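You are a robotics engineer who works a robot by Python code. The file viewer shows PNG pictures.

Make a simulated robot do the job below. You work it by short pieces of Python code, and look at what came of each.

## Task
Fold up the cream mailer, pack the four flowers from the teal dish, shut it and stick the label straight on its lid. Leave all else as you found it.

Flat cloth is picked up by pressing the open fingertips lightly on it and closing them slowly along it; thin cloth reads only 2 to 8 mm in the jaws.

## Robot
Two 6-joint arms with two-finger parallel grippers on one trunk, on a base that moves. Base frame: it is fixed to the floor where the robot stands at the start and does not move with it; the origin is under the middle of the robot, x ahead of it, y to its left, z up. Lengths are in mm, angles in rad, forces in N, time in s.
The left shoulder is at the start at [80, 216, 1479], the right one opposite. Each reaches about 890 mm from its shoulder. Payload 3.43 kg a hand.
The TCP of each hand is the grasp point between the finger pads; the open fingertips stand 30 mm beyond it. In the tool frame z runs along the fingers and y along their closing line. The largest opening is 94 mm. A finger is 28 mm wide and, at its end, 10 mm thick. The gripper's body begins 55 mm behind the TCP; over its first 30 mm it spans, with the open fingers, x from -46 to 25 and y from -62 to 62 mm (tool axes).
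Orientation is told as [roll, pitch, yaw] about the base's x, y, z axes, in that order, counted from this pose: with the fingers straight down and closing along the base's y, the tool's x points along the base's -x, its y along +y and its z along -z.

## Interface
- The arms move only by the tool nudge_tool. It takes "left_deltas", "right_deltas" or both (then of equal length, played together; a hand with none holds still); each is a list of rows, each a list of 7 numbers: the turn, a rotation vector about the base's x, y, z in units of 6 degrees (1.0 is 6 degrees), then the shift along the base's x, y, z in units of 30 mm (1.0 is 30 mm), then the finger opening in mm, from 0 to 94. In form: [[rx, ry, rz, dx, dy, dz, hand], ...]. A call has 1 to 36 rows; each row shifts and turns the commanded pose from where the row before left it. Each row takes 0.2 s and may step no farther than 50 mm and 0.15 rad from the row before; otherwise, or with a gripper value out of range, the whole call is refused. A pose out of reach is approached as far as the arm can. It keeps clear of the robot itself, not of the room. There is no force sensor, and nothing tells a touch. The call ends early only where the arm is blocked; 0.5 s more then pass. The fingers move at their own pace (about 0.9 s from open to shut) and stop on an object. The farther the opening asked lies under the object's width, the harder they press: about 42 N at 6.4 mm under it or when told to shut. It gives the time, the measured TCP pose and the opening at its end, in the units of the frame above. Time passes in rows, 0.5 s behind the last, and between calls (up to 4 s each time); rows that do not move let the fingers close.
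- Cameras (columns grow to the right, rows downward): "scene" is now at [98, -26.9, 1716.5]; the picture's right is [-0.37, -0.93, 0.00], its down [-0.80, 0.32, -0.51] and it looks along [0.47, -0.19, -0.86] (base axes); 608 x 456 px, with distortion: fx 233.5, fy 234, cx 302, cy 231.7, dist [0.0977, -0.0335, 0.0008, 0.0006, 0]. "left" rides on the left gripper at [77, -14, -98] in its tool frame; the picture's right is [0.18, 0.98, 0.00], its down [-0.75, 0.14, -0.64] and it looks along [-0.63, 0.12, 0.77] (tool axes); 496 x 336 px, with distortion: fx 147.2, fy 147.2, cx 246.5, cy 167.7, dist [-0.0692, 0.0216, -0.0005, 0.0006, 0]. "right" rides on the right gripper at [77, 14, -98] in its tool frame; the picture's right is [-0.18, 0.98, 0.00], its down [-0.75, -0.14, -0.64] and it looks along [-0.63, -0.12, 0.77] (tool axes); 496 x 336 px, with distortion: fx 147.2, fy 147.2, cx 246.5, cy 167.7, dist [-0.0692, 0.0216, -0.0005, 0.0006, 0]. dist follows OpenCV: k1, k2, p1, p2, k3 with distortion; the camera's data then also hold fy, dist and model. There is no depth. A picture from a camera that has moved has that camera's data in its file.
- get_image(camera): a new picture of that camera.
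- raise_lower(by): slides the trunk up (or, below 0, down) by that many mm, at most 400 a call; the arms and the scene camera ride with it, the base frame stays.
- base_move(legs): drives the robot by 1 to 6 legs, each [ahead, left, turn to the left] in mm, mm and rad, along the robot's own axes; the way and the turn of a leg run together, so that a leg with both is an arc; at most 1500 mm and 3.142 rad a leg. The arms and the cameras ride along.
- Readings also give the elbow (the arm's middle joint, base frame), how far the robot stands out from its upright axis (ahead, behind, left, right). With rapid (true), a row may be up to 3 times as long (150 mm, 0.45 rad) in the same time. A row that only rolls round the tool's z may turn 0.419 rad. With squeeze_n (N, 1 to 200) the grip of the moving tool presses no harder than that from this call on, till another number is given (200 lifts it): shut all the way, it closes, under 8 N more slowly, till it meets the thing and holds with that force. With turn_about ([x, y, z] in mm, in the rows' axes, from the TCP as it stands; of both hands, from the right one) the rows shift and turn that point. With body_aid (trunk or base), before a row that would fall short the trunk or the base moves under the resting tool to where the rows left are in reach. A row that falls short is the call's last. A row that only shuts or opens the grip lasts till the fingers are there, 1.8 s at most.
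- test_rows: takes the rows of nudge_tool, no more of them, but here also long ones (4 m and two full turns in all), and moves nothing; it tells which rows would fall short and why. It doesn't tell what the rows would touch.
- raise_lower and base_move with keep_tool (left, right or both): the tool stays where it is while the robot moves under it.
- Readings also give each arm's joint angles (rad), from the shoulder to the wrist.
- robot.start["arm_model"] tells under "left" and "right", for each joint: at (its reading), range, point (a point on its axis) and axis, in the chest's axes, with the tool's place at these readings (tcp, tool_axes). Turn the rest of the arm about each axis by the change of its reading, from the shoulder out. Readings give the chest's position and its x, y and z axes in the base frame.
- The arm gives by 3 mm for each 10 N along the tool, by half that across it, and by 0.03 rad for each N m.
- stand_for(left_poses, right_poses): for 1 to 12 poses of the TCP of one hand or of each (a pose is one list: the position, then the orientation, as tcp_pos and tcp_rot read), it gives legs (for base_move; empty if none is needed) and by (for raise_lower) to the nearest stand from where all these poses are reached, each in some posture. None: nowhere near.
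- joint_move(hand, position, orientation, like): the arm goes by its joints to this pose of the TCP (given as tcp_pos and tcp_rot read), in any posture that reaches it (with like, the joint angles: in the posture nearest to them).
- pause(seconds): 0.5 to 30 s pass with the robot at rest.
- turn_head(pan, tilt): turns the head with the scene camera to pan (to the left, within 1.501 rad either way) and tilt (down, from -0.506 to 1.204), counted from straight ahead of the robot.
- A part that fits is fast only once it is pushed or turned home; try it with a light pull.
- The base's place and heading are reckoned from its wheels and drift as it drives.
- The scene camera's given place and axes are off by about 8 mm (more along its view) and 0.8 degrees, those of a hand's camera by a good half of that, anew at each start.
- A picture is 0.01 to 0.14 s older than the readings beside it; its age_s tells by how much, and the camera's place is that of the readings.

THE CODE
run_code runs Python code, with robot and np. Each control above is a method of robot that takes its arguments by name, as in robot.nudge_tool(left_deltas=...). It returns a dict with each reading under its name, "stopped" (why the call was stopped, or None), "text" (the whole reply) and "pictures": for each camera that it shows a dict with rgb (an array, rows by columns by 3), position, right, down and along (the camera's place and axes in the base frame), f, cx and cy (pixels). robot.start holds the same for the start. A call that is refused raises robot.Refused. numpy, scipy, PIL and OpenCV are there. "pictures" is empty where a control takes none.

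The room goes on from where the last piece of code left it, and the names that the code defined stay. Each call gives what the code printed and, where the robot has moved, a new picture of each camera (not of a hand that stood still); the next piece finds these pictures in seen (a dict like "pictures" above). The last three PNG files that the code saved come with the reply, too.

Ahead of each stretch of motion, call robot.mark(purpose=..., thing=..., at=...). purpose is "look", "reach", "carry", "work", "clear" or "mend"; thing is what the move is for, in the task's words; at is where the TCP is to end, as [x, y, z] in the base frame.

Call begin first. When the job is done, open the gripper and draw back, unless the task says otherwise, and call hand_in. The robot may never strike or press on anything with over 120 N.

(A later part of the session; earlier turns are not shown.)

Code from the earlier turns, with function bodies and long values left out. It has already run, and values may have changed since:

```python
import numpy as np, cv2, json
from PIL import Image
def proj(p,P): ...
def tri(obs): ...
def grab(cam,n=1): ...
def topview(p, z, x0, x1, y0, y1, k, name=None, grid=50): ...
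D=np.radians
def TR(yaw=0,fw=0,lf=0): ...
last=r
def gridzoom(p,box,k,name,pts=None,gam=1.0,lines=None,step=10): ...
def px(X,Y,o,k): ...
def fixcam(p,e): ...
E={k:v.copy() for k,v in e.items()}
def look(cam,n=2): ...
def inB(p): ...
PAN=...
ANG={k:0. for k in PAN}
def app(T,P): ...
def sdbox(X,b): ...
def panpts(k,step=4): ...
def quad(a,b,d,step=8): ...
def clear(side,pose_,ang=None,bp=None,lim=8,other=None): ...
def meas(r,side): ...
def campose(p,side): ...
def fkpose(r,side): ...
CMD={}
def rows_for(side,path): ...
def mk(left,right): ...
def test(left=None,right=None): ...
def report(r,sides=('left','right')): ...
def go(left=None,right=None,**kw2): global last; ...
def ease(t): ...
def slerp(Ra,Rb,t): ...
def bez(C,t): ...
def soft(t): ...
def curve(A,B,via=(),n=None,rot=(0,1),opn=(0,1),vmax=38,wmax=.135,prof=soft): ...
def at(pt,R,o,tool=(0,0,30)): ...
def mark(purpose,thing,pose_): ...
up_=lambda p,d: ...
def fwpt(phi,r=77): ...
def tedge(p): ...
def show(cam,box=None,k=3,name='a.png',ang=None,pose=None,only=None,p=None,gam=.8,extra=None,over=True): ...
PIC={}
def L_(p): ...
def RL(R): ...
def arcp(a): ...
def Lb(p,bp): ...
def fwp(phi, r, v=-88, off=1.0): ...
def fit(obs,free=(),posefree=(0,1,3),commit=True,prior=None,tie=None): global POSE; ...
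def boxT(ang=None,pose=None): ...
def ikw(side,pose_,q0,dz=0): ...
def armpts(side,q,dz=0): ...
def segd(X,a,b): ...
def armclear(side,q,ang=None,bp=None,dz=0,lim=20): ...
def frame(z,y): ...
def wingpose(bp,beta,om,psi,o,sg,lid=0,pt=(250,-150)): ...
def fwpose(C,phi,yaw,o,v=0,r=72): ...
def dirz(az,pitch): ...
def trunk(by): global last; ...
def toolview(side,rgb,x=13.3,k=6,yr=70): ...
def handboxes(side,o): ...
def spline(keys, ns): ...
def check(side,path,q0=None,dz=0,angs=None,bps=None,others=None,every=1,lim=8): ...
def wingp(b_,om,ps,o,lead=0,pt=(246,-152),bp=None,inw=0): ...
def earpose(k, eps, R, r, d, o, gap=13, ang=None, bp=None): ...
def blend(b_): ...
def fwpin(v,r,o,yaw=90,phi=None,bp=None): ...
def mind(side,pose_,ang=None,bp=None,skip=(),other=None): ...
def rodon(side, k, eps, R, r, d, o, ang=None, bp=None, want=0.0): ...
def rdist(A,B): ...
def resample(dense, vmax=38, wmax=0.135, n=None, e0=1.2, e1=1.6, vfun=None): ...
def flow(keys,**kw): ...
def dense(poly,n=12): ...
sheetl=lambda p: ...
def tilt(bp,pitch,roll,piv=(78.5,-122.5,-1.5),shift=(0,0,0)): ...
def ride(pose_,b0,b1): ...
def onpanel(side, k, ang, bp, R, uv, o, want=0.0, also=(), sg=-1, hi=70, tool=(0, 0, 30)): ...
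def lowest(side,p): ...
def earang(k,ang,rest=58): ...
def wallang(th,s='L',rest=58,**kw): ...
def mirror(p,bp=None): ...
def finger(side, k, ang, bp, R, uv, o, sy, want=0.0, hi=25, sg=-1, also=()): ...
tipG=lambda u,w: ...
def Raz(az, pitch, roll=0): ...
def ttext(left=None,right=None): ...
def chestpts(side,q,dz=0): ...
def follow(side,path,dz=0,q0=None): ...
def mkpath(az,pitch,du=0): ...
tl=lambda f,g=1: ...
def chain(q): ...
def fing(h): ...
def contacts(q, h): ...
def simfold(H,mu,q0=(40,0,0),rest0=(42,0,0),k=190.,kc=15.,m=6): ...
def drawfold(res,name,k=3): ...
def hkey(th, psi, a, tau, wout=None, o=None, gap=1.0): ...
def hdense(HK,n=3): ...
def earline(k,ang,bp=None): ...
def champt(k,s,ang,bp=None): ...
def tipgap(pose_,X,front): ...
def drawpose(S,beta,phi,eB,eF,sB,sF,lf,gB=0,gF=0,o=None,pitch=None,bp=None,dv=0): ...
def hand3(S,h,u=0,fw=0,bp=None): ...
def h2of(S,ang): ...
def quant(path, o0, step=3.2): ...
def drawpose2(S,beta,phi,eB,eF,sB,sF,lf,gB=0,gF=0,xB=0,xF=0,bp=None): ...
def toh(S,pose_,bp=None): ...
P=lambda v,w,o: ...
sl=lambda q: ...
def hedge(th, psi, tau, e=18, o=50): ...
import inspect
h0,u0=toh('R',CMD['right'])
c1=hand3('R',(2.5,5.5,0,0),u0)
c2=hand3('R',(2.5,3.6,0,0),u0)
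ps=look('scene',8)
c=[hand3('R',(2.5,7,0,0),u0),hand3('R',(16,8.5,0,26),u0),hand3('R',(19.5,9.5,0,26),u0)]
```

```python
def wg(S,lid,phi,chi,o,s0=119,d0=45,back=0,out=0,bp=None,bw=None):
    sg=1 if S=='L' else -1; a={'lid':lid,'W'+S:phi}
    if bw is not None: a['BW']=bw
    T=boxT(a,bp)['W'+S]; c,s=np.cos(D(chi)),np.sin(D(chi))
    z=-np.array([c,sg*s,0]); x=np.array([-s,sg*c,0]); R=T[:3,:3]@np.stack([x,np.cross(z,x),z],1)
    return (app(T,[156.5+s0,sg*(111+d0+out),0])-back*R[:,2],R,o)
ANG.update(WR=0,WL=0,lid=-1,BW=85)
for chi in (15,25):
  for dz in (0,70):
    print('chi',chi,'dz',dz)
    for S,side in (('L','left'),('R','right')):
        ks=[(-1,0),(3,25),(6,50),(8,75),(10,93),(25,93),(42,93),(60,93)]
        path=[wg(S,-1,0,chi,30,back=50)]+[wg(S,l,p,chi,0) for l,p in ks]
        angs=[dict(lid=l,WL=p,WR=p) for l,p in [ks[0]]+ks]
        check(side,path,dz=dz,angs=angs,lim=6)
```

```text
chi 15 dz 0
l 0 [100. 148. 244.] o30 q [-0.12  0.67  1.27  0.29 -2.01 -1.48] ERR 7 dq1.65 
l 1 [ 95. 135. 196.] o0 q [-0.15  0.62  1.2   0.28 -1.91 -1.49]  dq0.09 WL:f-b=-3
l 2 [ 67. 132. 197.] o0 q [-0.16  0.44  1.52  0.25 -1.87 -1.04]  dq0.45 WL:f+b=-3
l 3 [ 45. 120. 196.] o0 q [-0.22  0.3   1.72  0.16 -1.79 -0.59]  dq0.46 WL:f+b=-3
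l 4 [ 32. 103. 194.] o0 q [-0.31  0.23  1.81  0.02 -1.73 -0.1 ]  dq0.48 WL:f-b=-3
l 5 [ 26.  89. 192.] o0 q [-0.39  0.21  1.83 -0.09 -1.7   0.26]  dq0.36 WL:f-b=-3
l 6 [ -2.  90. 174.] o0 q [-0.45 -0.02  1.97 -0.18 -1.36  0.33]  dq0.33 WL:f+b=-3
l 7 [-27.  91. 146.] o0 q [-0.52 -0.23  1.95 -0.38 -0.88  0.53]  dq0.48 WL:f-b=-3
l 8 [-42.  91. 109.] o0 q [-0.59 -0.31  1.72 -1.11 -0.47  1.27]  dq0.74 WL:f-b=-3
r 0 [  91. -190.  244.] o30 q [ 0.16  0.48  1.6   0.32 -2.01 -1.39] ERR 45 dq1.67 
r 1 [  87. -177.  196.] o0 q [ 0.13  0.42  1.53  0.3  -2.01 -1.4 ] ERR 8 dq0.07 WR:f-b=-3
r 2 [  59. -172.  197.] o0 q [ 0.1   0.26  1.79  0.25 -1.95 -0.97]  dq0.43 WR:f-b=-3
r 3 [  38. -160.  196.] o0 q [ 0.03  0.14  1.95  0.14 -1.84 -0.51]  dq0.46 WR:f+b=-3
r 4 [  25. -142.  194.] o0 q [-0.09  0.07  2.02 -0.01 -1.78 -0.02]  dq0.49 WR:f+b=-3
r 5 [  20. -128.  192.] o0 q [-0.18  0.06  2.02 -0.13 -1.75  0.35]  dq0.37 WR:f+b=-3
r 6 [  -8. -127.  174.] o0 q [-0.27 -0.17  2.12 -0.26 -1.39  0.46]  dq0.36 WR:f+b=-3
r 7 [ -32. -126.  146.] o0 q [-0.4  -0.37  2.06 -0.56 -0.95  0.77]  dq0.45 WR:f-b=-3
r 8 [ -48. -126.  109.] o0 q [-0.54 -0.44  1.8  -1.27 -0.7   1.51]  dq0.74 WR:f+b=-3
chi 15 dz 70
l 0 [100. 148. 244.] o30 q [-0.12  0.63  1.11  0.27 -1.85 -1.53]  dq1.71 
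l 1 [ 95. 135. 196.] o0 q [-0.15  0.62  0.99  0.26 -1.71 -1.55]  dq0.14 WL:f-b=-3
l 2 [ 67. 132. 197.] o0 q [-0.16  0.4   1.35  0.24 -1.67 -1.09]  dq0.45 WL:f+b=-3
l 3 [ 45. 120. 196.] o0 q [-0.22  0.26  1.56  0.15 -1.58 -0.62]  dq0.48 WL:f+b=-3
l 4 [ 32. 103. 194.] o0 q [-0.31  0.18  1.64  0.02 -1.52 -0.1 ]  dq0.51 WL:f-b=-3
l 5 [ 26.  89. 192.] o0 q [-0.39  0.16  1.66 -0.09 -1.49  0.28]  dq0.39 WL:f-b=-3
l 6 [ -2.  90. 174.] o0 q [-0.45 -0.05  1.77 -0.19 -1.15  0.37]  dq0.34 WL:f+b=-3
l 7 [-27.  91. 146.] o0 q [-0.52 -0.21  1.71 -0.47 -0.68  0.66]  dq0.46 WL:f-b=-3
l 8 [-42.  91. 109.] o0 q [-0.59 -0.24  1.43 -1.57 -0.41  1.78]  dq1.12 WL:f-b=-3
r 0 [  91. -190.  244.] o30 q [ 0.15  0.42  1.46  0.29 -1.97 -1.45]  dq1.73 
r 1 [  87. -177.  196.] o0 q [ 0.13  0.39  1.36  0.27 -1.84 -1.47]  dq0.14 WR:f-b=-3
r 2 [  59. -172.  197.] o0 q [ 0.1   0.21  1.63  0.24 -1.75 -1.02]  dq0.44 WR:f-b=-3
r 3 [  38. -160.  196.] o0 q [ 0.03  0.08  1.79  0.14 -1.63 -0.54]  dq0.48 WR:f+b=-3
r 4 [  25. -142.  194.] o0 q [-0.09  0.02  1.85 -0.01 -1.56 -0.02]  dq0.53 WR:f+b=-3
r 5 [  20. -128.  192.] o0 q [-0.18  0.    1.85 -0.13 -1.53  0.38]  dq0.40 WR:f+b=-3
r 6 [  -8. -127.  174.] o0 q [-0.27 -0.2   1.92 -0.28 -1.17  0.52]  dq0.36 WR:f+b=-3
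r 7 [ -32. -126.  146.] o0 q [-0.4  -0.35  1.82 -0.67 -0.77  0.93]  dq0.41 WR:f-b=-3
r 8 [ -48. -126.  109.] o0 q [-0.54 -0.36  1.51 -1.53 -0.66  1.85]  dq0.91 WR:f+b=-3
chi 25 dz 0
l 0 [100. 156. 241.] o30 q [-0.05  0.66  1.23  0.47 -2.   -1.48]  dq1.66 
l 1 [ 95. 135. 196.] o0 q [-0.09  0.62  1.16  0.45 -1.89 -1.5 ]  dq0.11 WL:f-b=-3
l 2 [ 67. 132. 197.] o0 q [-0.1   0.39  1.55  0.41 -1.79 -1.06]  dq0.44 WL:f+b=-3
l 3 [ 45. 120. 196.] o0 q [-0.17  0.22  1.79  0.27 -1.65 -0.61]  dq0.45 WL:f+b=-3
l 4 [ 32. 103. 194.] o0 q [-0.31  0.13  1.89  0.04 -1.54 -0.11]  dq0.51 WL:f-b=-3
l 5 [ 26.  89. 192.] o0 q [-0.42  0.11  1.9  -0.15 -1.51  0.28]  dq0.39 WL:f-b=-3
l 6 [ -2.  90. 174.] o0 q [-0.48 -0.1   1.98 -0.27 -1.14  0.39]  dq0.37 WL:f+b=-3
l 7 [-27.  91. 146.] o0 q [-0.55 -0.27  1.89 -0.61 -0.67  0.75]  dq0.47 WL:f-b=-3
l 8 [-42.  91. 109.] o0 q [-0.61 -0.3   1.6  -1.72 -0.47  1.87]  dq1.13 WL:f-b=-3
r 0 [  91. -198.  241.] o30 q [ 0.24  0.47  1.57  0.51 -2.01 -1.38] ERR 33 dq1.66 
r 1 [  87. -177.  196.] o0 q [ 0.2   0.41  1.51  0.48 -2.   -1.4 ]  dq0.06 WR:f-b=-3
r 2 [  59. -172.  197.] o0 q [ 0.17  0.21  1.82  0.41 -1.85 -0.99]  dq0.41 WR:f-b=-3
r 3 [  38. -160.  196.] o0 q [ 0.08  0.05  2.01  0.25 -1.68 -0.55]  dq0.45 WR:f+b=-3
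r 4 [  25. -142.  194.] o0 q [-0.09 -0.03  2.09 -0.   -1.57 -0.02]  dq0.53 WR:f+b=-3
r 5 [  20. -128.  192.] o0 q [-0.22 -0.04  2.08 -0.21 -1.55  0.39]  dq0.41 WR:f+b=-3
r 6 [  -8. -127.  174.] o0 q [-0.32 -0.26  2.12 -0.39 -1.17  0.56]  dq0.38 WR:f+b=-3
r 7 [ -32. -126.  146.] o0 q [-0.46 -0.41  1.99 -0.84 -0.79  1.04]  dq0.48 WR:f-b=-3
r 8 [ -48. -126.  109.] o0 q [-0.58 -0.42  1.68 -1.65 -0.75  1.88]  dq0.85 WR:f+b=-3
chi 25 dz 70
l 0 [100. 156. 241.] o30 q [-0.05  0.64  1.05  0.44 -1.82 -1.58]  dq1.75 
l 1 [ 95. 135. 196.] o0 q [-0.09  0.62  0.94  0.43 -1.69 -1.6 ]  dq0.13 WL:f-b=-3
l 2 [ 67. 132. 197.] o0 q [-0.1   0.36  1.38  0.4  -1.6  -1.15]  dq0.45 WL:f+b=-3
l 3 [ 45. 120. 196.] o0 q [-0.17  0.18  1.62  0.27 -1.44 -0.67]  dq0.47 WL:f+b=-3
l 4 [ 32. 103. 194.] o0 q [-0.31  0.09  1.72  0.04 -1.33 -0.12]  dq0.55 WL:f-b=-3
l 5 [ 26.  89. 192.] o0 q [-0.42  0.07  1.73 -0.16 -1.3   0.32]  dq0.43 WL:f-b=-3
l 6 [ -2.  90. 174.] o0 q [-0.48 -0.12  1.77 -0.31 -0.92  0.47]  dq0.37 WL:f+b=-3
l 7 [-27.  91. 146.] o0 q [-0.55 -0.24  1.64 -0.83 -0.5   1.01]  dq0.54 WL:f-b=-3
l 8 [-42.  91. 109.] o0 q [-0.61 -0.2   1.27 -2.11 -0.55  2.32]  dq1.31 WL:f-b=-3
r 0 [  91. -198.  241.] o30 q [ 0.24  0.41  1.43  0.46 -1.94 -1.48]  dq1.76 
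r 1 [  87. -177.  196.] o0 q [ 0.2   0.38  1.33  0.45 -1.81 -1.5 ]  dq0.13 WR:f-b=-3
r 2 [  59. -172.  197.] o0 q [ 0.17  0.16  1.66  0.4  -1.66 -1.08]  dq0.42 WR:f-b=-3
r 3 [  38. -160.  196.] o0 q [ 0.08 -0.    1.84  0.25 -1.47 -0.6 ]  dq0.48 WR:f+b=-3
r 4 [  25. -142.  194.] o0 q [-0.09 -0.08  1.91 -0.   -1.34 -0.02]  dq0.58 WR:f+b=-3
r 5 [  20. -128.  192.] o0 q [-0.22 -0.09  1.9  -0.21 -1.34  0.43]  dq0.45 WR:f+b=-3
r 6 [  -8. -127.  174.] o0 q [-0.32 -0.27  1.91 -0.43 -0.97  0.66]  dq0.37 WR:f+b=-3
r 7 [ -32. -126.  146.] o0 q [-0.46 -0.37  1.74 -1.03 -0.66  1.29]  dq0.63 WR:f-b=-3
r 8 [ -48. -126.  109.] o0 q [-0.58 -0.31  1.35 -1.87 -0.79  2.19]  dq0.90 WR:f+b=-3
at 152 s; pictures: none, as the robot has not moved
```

```python
L0=tuple(CMD['left']); R0=tuple(CMD['right'])
Lo=(L0[0]+[0,-1.5,1],L0[1],26.)
Fw=(np.array([-176,495,112.]),TR(3,0,0),76.)
Lk=[Lo,up_(Lo,[0,0,45]),(np.array([-8,108,120.]),L0[1],26.),(np.array([-60,215,143.]),TR(0,0,0),45.),(np.array([-140,400,140.]),TR(2,0,0),76.),Fw]
Lp=[Lo,Lo]+quant(flow(Lk,vmax=42),26)
Rw=wg('R',5,0,15,44,s0=121,d0=104); Rw=up_(Rw,[6,0,0])
R1=up_(R0,[0,-3,40]); R2=(np.array([-10,-143,120.]),R0[1],26.)
R3=(np.array([8,-205,162.]),slerp(R0[1],Rw[1],.45),35.); R4=(np.array([50,-240,190.]),slerp(R0[1],Rw[1],.8),44.)
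Rk=[R0,R1,R2,R3,R4,Rw]
Rp=[R0,R0]+quant(flow(Rk,vmax=40,wmax=.125),26)
print(len(Lp),len(Rp),Rw[0])
check('left',Lp,every=2,lim=6); check('right',Rp,every=2,lim=10)
test(Lp,Rp)
```

```text
16 19 [  78.70286505 -235.49221035  198.70318645]
l 0 [ -3. 102.  35.] o26 q [-0.34  0.27  1.28  0.   -1.55  0.17]  dq0.01 floor:f-=5 IL:f-b=5
l 2 [ -3. 101.  52.] o26 q [-0.34  0.26  1.34  0.   -1.61  0.17]  dq0.06 IL:f-b=6
l 4 [-12. 116. 129.] o26 q [-0.31  0.24  1.62  0.   -1.86  0.15]  dq0.14 
l 6 [-47. 188. 143.] o41 q [-0.15  0.13  1.8   0.   -1.94  0.01]  dq0.09 
l 8 [-82. 262. 144.] o52 q [ 0.05  0.06  1.9  -0.   -1.96 -0.17]  dq0.11 
l 10 [-115.  338.  145.] o65 q [ 0.28  0.04  1.93 -0.   -1.96 -0.39]  dq0.11 
l 12 [-145.  414.  137.] o76 q [ 0.5   0.06  1.87 -0.   -1.93 -0.6 ]  dq0.11 
l 14 [-172.  484.  116.] o76 q [ 0.69  0.12  1.73 -0.   -1.85 -0.77]  dq0.08 
l 15 [-176.  495.  112.] o76 q [ 0.71  0.13  1.7  -0.   -1.84 -0.79]  dq0.03 
r 0 [ -10. -135.   39.] o26 q [-0.12  0.09  1.53 -0.   -1.62  0.28]  dq0.00 floor:f+=9 FER:f-b=7 BER:f-b=7 OR:f-b=4 SR:f-b=4 IR:f+b=9
r 2 [ -10. -136.   55.] o26 q [-0.12  0.08  1.58  0.   -1.67  0.28]  dq0.05 FER:f-b=8 BER:f-b=8 OR:f-b=6 SR:f-b=6 IR:f+b=8
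r 4 [ -10. -146.  129.] o26 q [-0.09  0.1   1.8   0.   -1.9   0.23]  dq0.11 
r 6 [  -6. -168.  153.] o30 q [-0.02  0.09  1.88  0.03 -1.94 -0.06]  dq0.15 
r 8 [  -0. -187.  158.] o30 q [ 0.05  0.1   1.9   0.08 -1.94 -0.35]  dq0.14 
r 10 [   9. -206.  163.] o34 q [ 0.13  0.11  1.89  0.13 -1.94 -0.64]  dq0.14 
r 12 [  24. -225.  173.] o39 q [ 0.2   0.16  1.85  0.18 -1.96 -0.92]  dq0.14 
r 14 [  44. -239.  187.] o39 q [ 0.24  0.24  1.79  0.23 -2.   -1.18]  dq0.13 
r 16 [  66. -239.  196.] o44 q [ 0.26  0.32  1.7   0.27 -2.01 -1.41] ERR 1 dq0.11 
r 17 [  75. -237.  198.] o44 q [ 0.25  0.35  1.66  0.28 -2.01 -1.51] ERR 2 dq0.10 
r 18 [  79. -235.  199.] o44 q [ 0.25  0.36  1.64  0.29 -2.01 -1.54] ERR 2 dq0.03 
left_deltas 19 rows, max step 41.2 mm 0.012 rad
right_deltas 19 rows, max step 37.9 mm 0.119 rad
every row is in reach
at 152 s; pictures: scene
```

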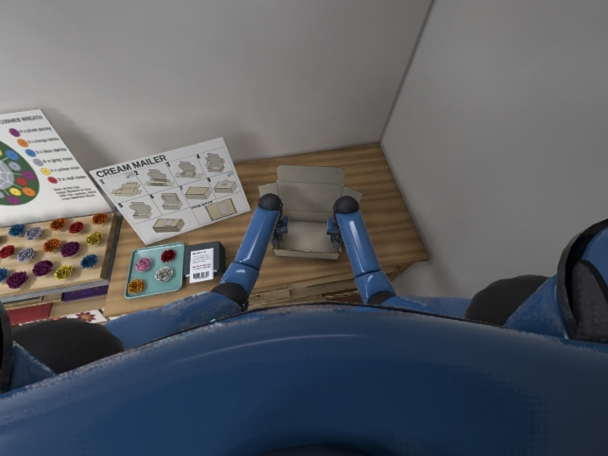

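```python
Rw=up_(wg('R',5,0,22,44,s0=110,d0=108),[6,0,0])
R3=(np.array([8,-205,155.]),slerp(R0[1],Rw[1],.45),35.); R4=(np.array([50,-243,178.]),slerp(R0[1],Rw[1],.8),44.)
Rp=[R0,R0]+quant(flow([R0,R1,R2,R3,R4,Rw],vmax=40,wmax=.13),26)
Lk=[Lo,up_(Lo,[0,0,45]),(np.array([-6,105,120.]),L0[1],26.),(np.array([-60,215,143.]),TR(0,0,0),45.),(np.array([-140,400,140.]),TR(2,0,0),76.),Fw]
Lp=[Lo,Lo]+quant(flow(Lk,n=len(Rp)-2),26)
check('left',Lp[:7],lim=8); q=check('right',Rp[-6:],lim=14)
test(Lp,Rp)
mark('reach','white flower',Lp[-1])
go(Lp,Rp)
pl=look('left',4); ps=look('scene',6)
gridzoom(pl,(100,0,420,240),4,'a.png')
show('scene',(235,150,415,275),7,'b.png',p=ps)
show('right',(0,0,496,260),3,'c.png')
```

```text
l 0 [ -3. 102.  35.] o26 q [-0.34  0.27  1.28  0.   -1.55  0.17]  dq0.01 floor:f-=5 OL:f+b=8 SL:f-b=6 IL:f-b=5
l 1 [ -3. 102.  35.] o26 q [-0.34  0.27  1.28  0.   -1.55  0.17]  dq0.00 floor:f-=5 OL:f+b=8 SL:f-b=6 IL:f-b=5
l 2 [ -3. 102.  50.] o26 q [-0.34  0.26  1.33  0.   -1.6   0.17]  dq0.05 OL:f+b=8 SL:f-b=6 IL:f-b=6
l 3 [ -3. 101.  85.] o26 q [-0.34  0.26  1.45  0.   -1.71  0.17]  dq0.11 
l 4 [ -6. 105. 120.] o26 q [-0.34  0.26  1.56  0.   -1.82  0.17]  dq0.11 
l 5 [-20. 131. 138.] o33 q [-0.28  0.22  1.68  0.   -1.89  0.12]  dq0.11 
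l 6 [-35. 163. 143.] o38 q [-0.21  0.17  1.76  0.   -1.92  0.06]  dq0.08 
r 0 [  30. -233.  167.] o38 q [ 0.26  0.17  1.81  0.28 -1.92 -1.03]  dq1.31 
r 1 [  42. -240.  174.] o38 q [ 0.29  0.21  1.77  0.32 -1.94 -1.17]  dq0.14 
r 2 [  53. -244.  180.] o44 q [ 0.31  0.26  1.72  0.35 -1.96 -1.3 ]  dq0.13 
r 3 [  65. -243.  184.] o44 q [ 0.31  0.3   1.66  0.38 -1.97 -1.42]  dq0.12 
r 4 [  75. -241.  187.] o44 q [ 0.31  0.34  1.61  0.41 -1.97 -1.53]  dq0.11 
r 5 [  79. -239.  188.] o44 q [ 0.31  0.35  1.59  0.41 -1.97 -1.57]  dq0.04 
left_deltas 18 rows, max step 35.8 mm 0.01 rad
right_deltas 18 rows, max step 39.5 mm 0.129 rad
every row is in reach
left: cmd [-176.  495.  112.] meas-cmd [-1.   0.4  0.2] fk-cmd [-1.  -1.1  0.2] rot [-0.1 -0.1  0. ] open 75.7 (cmd 76) q [ 0.72  0.13  1.71  0.   -1.84 -0.8 ]
right: cmd [  78.6 -239.5  187.7] meas-cmd [ 1.4 -0.6  0.2] fk-cmd [ 1.1 -0.6  0.6] rot [0.  0.1 0.1] open 44.2 (cmd 44) q [ 0.31  0.35  1.6   0.41 -1.98 -1.57]
t 156.0 stopped None chest [280.1, -289.4, 1424.0]
at 156 s; pictures: scene, right, left, a.png, b.png, c.png
```

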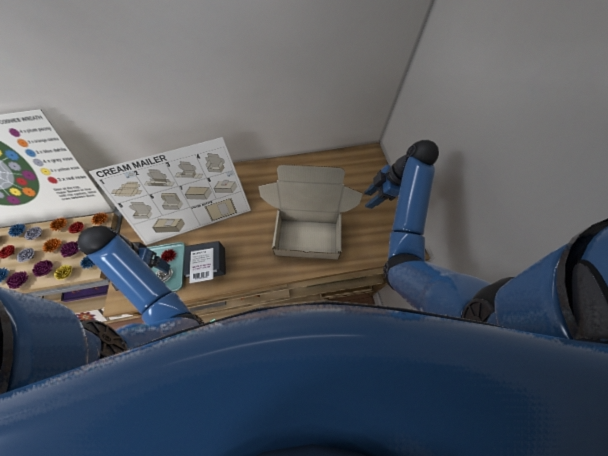

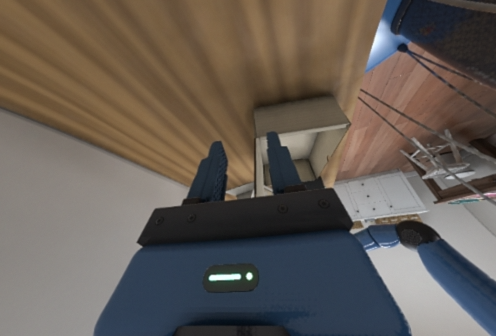

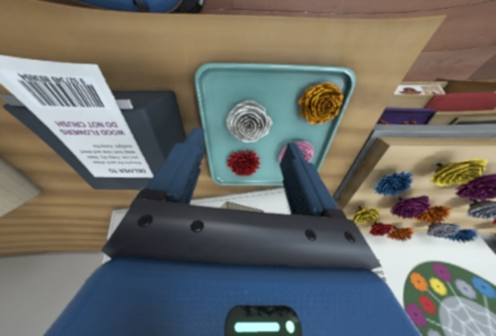

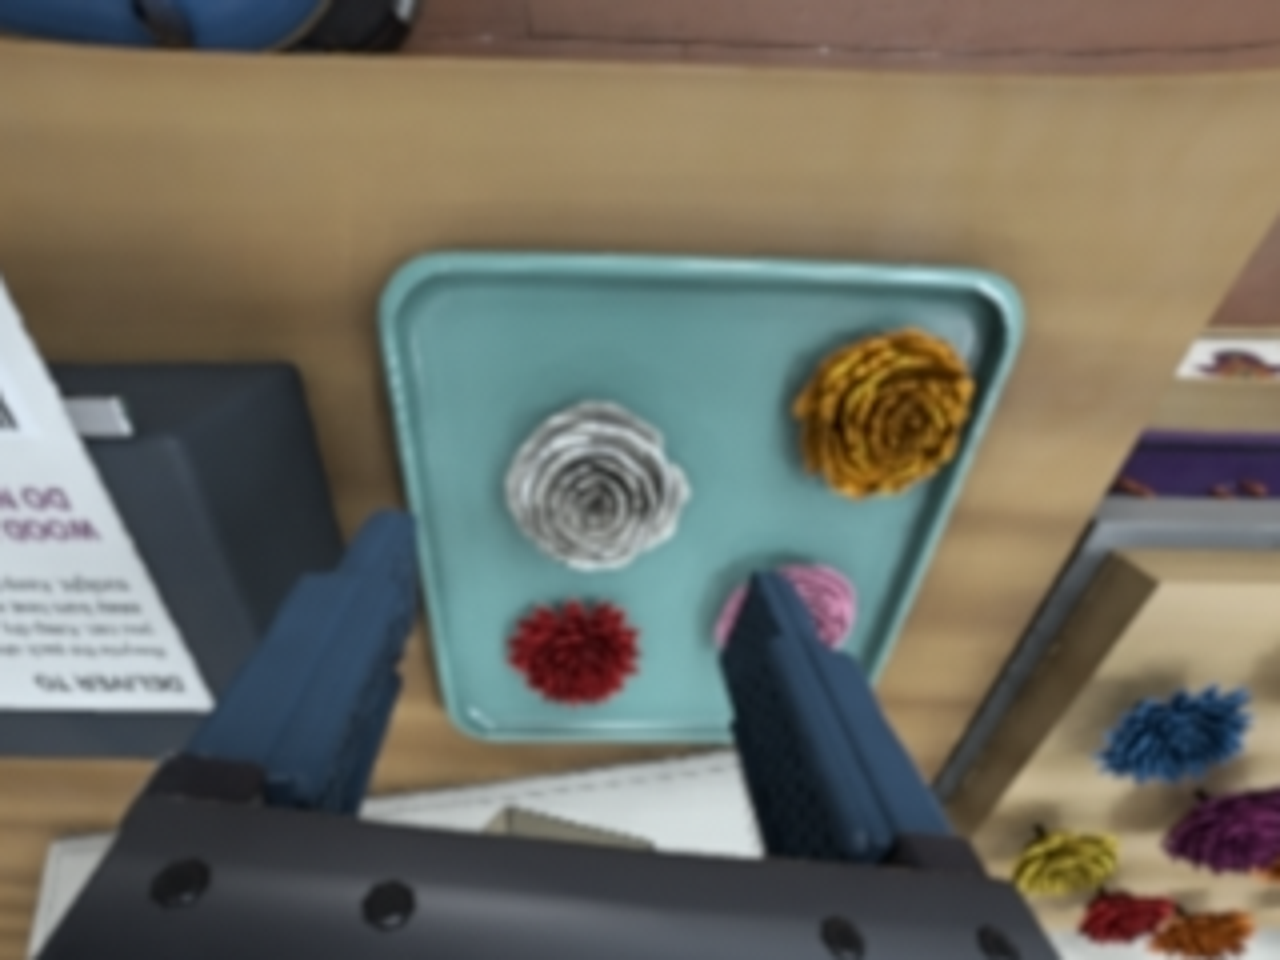

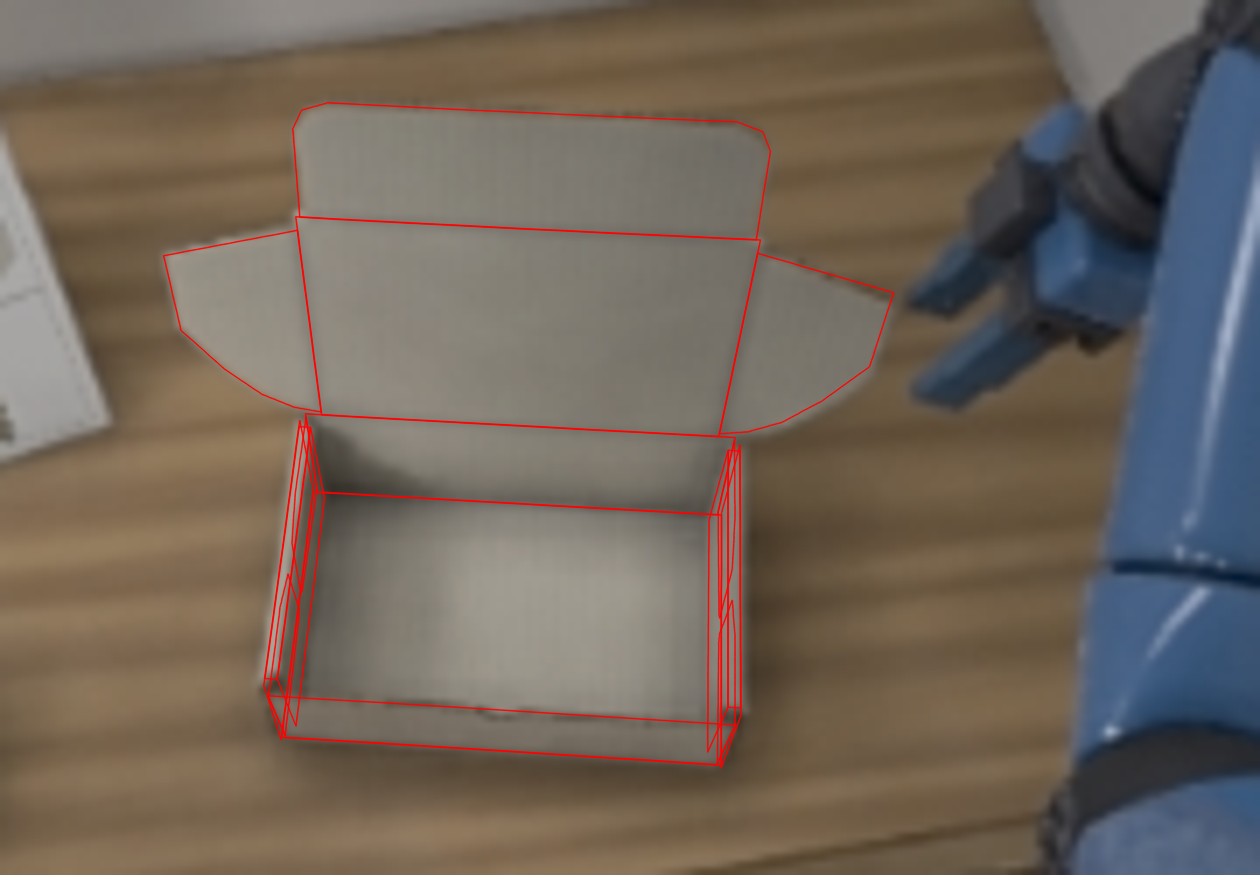

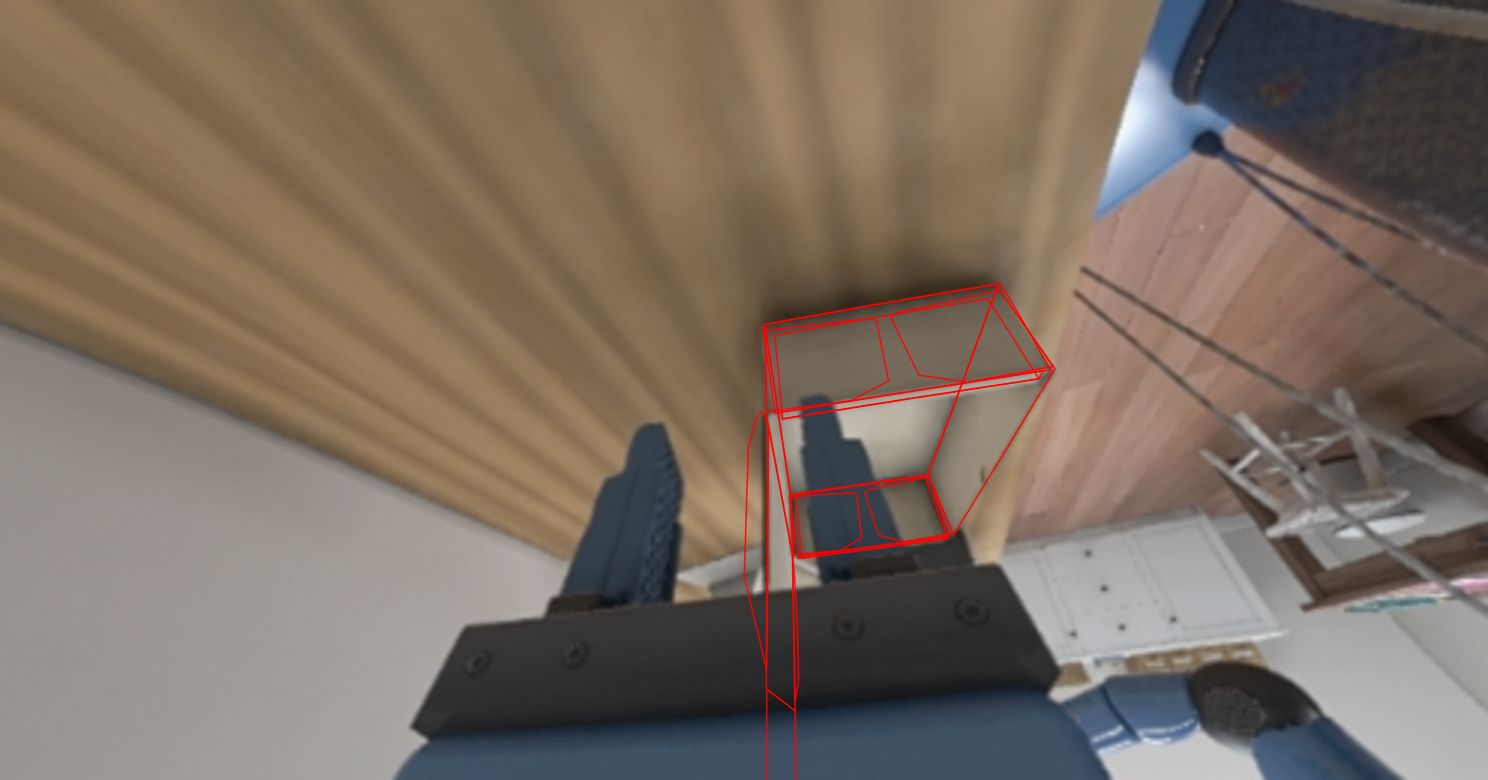

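```python
PL1=pl; qs=inB(ps); ql=inB(pl); print(qs['position'],ql['position'])
def sc(u,v,z=20): return (qs,*proj(qs,np.array([[u,v,z]],float))[0])
FL={}
for n,s_,l_ in [('white',(-176,495),(595,487)),('red',(-106,501),(574,652)),('orange',(-219,575),(886,412)),('pink',(-142,579),(786,618))]:
    X,e=tri([sc(*s_),(ql,*px(*l_,(100,0),4))]); FL[n]=X; print(n,X.round(1),np.round(e,1))
topview(ql,22,-290,-30,400,660,4,'a.png')
gridzoom(pl,(0,40,180,210),7,'b.png')
gridzoom(ps,(175,232,235,292),18,'c.png')
```

```text
[-401.06708275  -22.50130659  861.22304899] [-250.64686759  477.40895918  199.07345431]
white [-175.5  499.4   11.6] [1.7 1.7]
red [-101.9  509.1    4.8] [1.5 1.5]
orange [-222.2  572.4   25. ] [2.3 2.3]
pink [-137.3  590.2    2.4] [1.2 1.2]
at 156 s; pictures: a.png, b.png, c.png
```

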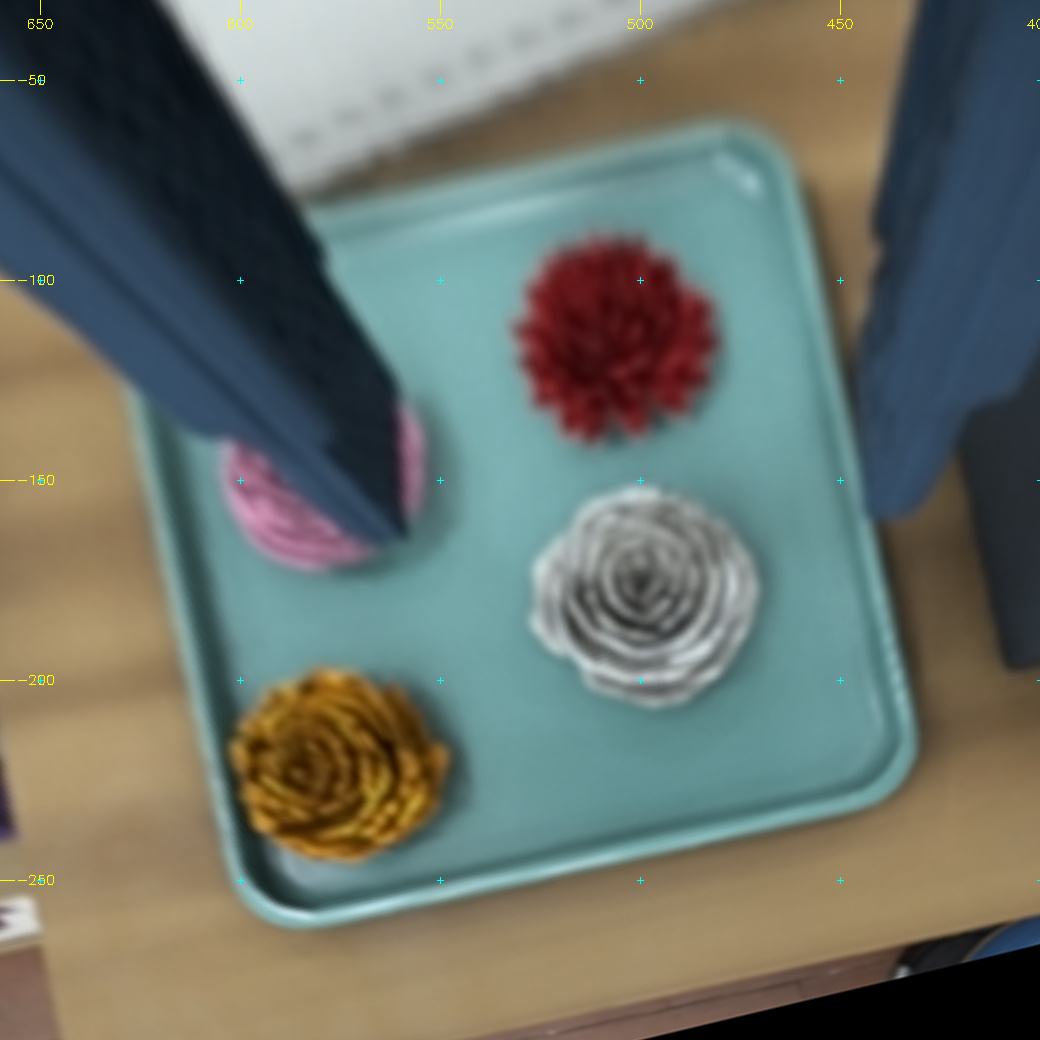

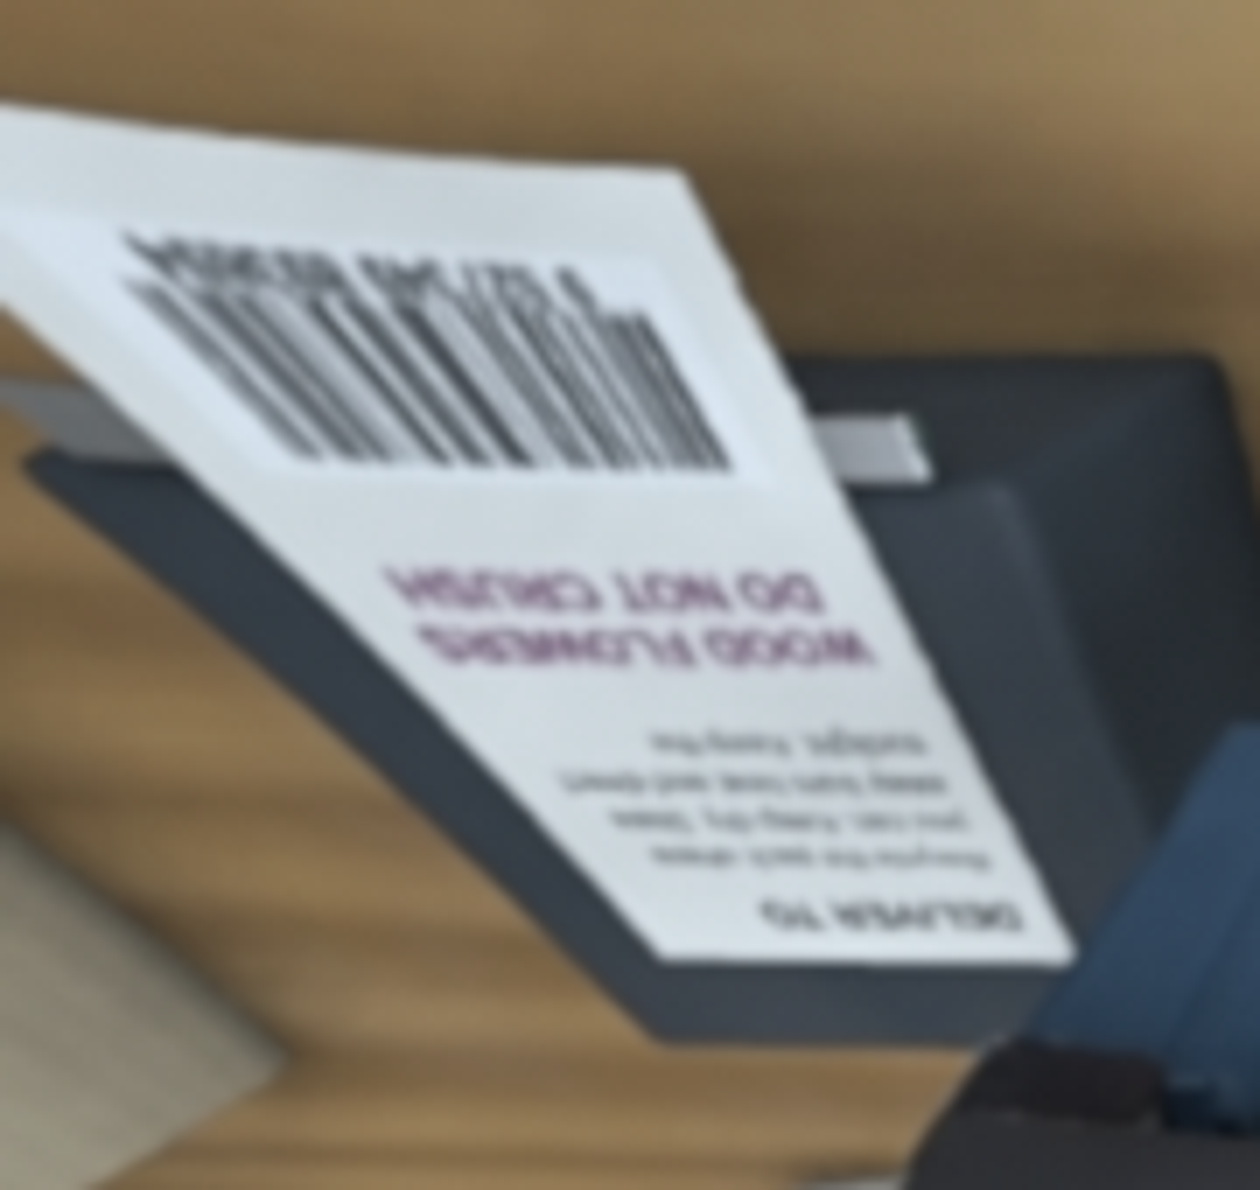

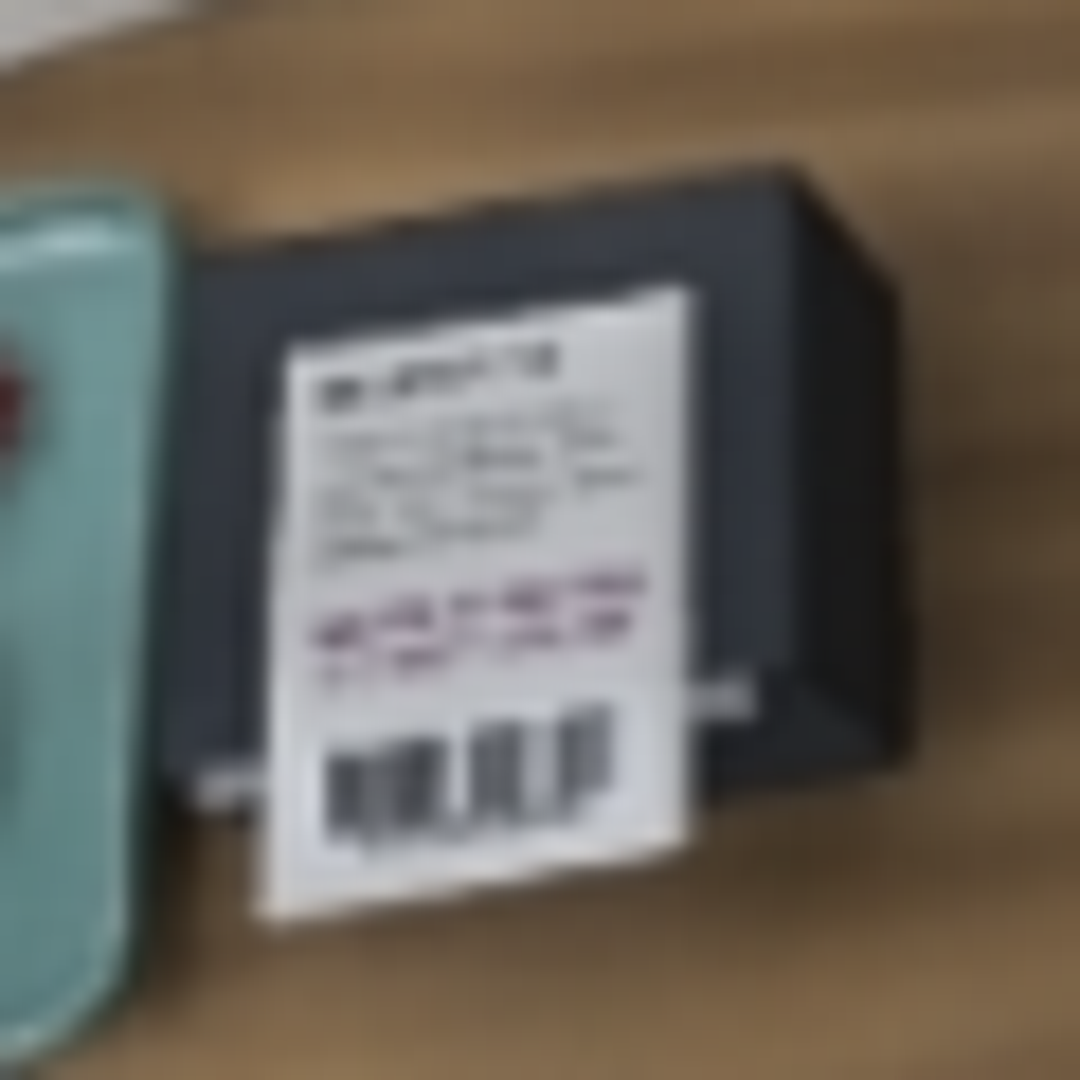

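```python
print({k:np.round(v,4) for k,v in E.items()}); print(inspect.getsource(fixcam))
print(pl['position'],pl.keys())
import matplotlib
PSE=None
def duo(z,name,rng=(-330,-20,380,680),k=2.2,A=None,B=None):
    a=topview(A or qs,z,*rng,k); b=topview(B or ql,z,*rng,k); Image.fromarray(np.hstack([a,b])).save(name)
duo(0,'a.png')
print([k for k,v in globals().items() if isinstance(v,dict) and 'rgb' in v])
```

```text
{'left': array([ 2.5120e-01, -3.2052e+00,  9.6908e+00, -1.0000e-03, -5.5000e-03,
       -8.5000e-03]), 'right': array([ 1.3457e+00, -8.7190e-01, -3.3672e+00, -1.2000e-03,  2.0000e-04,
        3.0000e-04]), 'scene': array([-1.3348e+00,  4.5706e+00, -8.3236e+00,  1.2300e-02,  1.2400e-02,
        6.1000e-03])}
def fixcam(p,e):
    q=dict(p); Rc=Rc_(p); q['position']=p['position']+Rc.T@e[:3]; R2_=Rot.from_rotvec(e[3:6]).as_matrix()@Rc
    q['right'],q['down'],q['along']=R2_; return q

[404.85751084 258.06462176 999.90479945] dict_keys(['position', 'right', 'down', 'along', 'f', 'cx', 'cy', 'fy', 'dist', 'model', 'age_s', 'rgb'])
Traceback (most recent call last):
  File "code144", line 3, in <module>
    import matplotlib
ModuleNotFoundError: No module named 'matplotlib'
at 156 s; pictures: none, as the robot has not moved
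```

```python
def duo(z,name,rng=(-330,-20,380,680),k=2.2,A=None,B=None):
    a=topview(A or qs,z,*rng,k); b=topview(B or ql,z,*rng,k); Image.fromarray(np.hstack([a,b])).save(name)
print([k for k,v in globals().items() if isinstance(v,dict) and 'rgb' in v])
plr=grab('left',4); 
duo(0,'a.png',rng=(-360,-20,380,700),A=inB(PIC['scene']) if False else qs)
duo(0,'b.png',rng=(-360,-20,380,700),A=inB(plr))
gridzoom(plr,(150,0,400,336),3,'c.png')
```

```text
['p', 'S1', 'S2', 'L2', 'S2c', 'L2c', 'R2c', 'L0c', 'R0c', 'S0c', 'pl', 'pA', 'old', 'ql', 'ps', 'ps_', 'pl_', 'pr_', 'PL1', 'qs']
at 156 s; pictures: a.png, b.png, c.png
```

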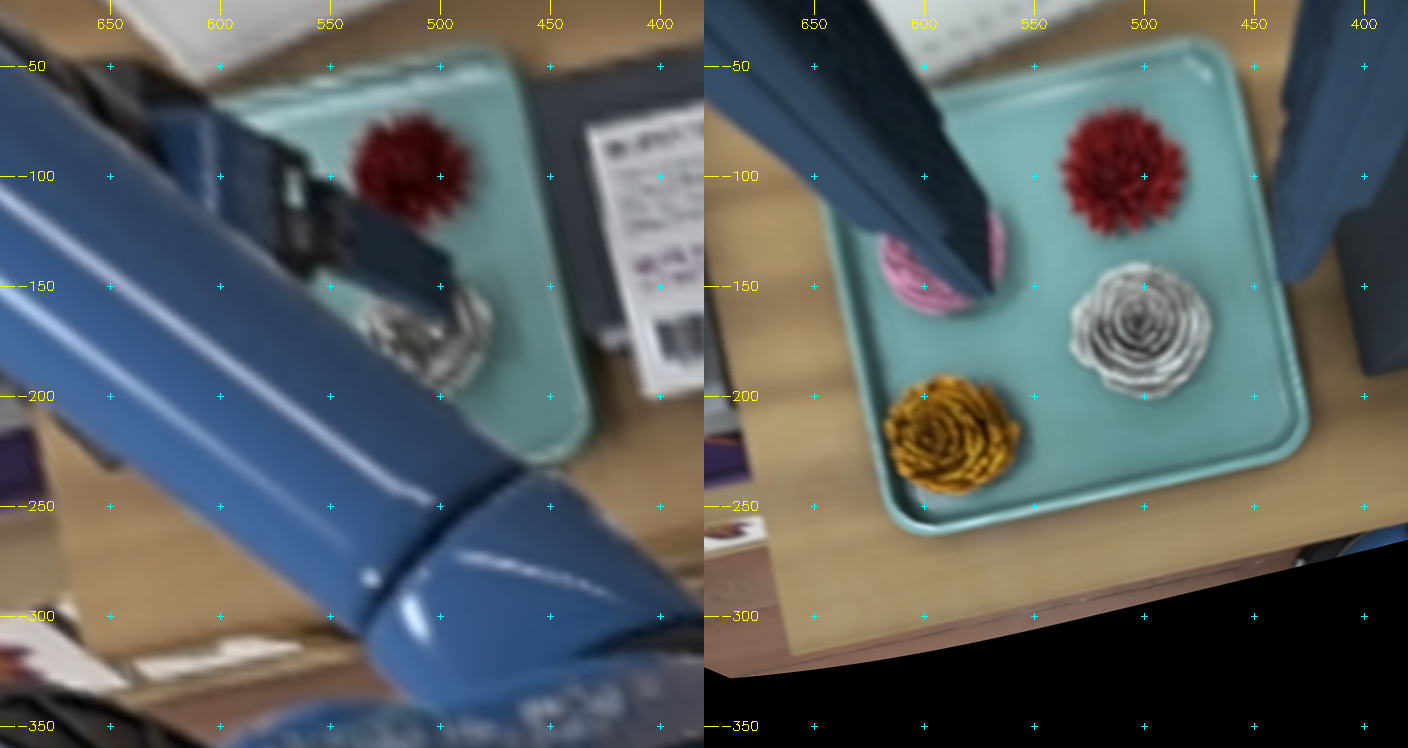

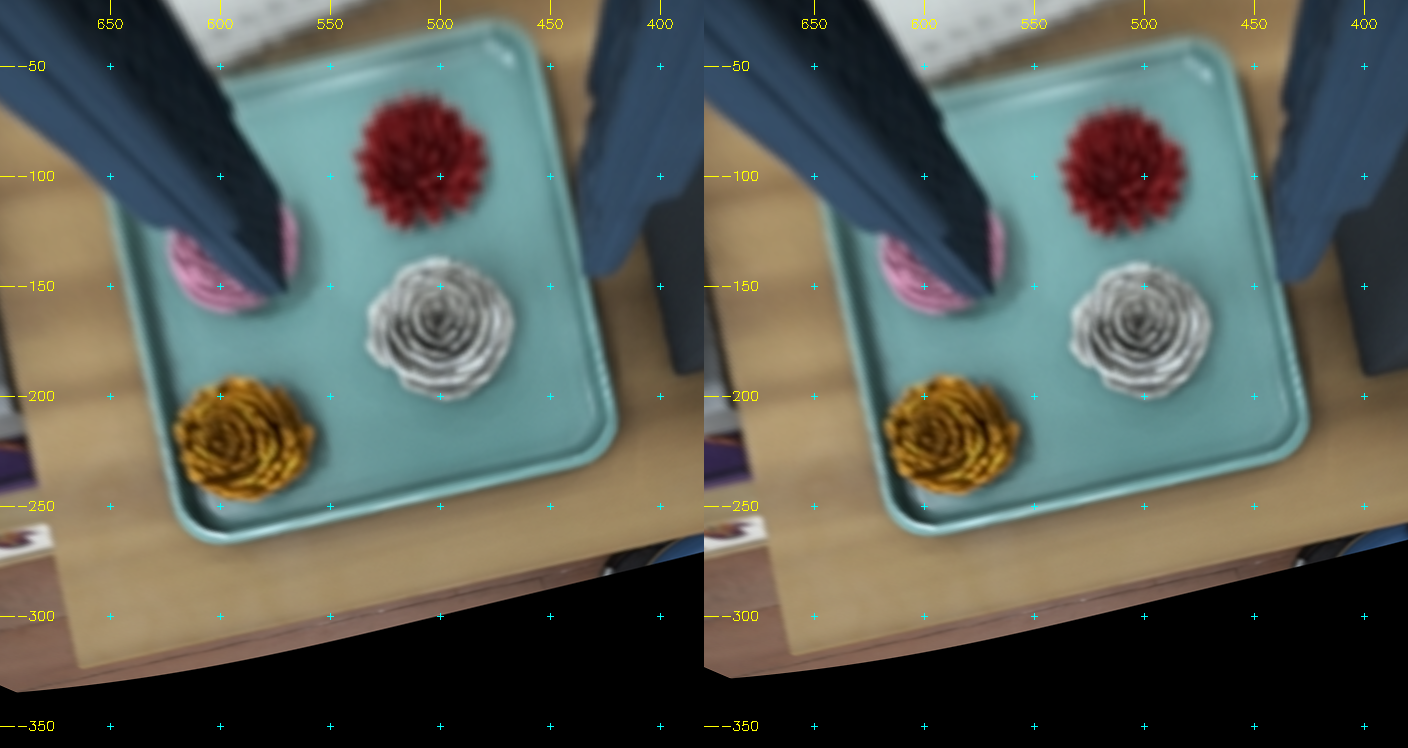

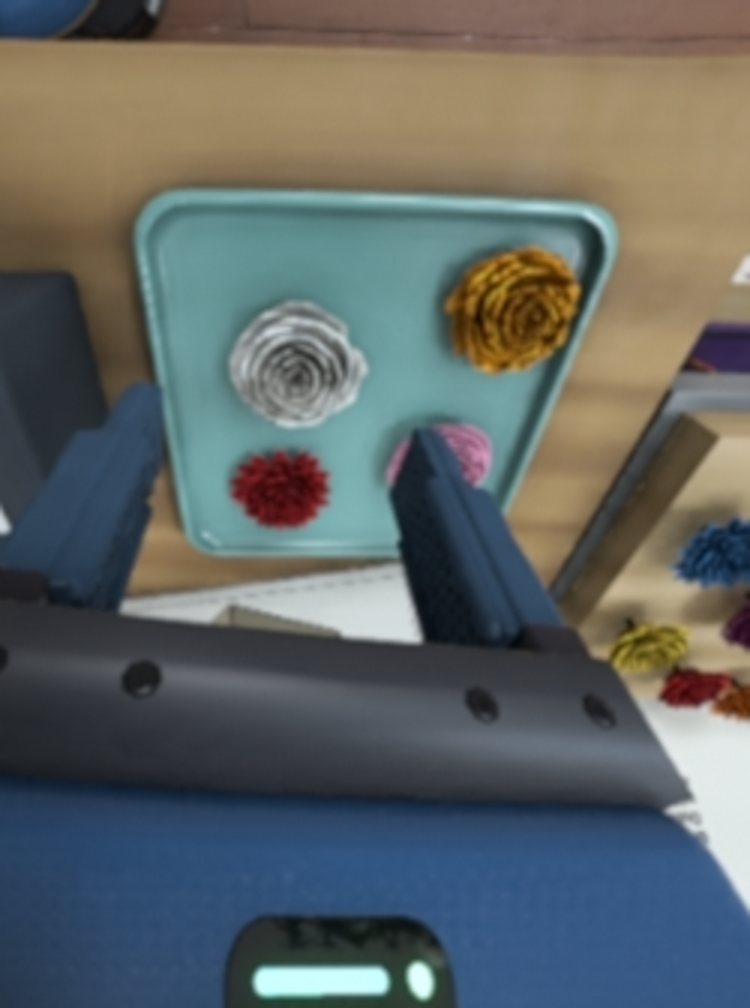

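```python
FL=dict(white=(-175.5,498.5),red=(-106,505),orange=(-219,579),pink=(-141,582.5))
G=(np.array([*FL['white'],38.]),TR(3,0,0),76.)
pp=curve(tuple(CMD['left']),G,via=[np.array([-175.5,498.5,80.])],vmax=26)
pp+=[(G[0],G[1],0.)]
print(len(pp))
mark('reach','white flower',G)
go(left=pp,squeeze_n=7)
pl=look('left',2); gridzoom(pl,(130,40,380,220),5,'a.png')
```

```text
5
left: cmd [-175.5  498.5   38. ] meas-cmd [-0.7 -0.7 -0.7] fk-cmd [-0.9 -1.8 -0.7] rot [-0.1  0.2 -0.1] open 51.5 (cmd 0) q [ 0.72  0.13  1.48 -0.   -1.61 -0.8 ]
right: cmd [  78.6 -239.5  187.7] meas-cmd [ 1.3 -0.6  0.1] fk-cmd [ 0.6 -0.4  0.3] rot [ 0. -0. -0.] open 44.2 (cmd 44) q [ 0.31  0.35  1.6   0.41 -1.98 -1.57]
t 159.9 stopped None chest [280.0, -289.3, 1424.0]
at 160 s; pictures: scene, left, a.png
```

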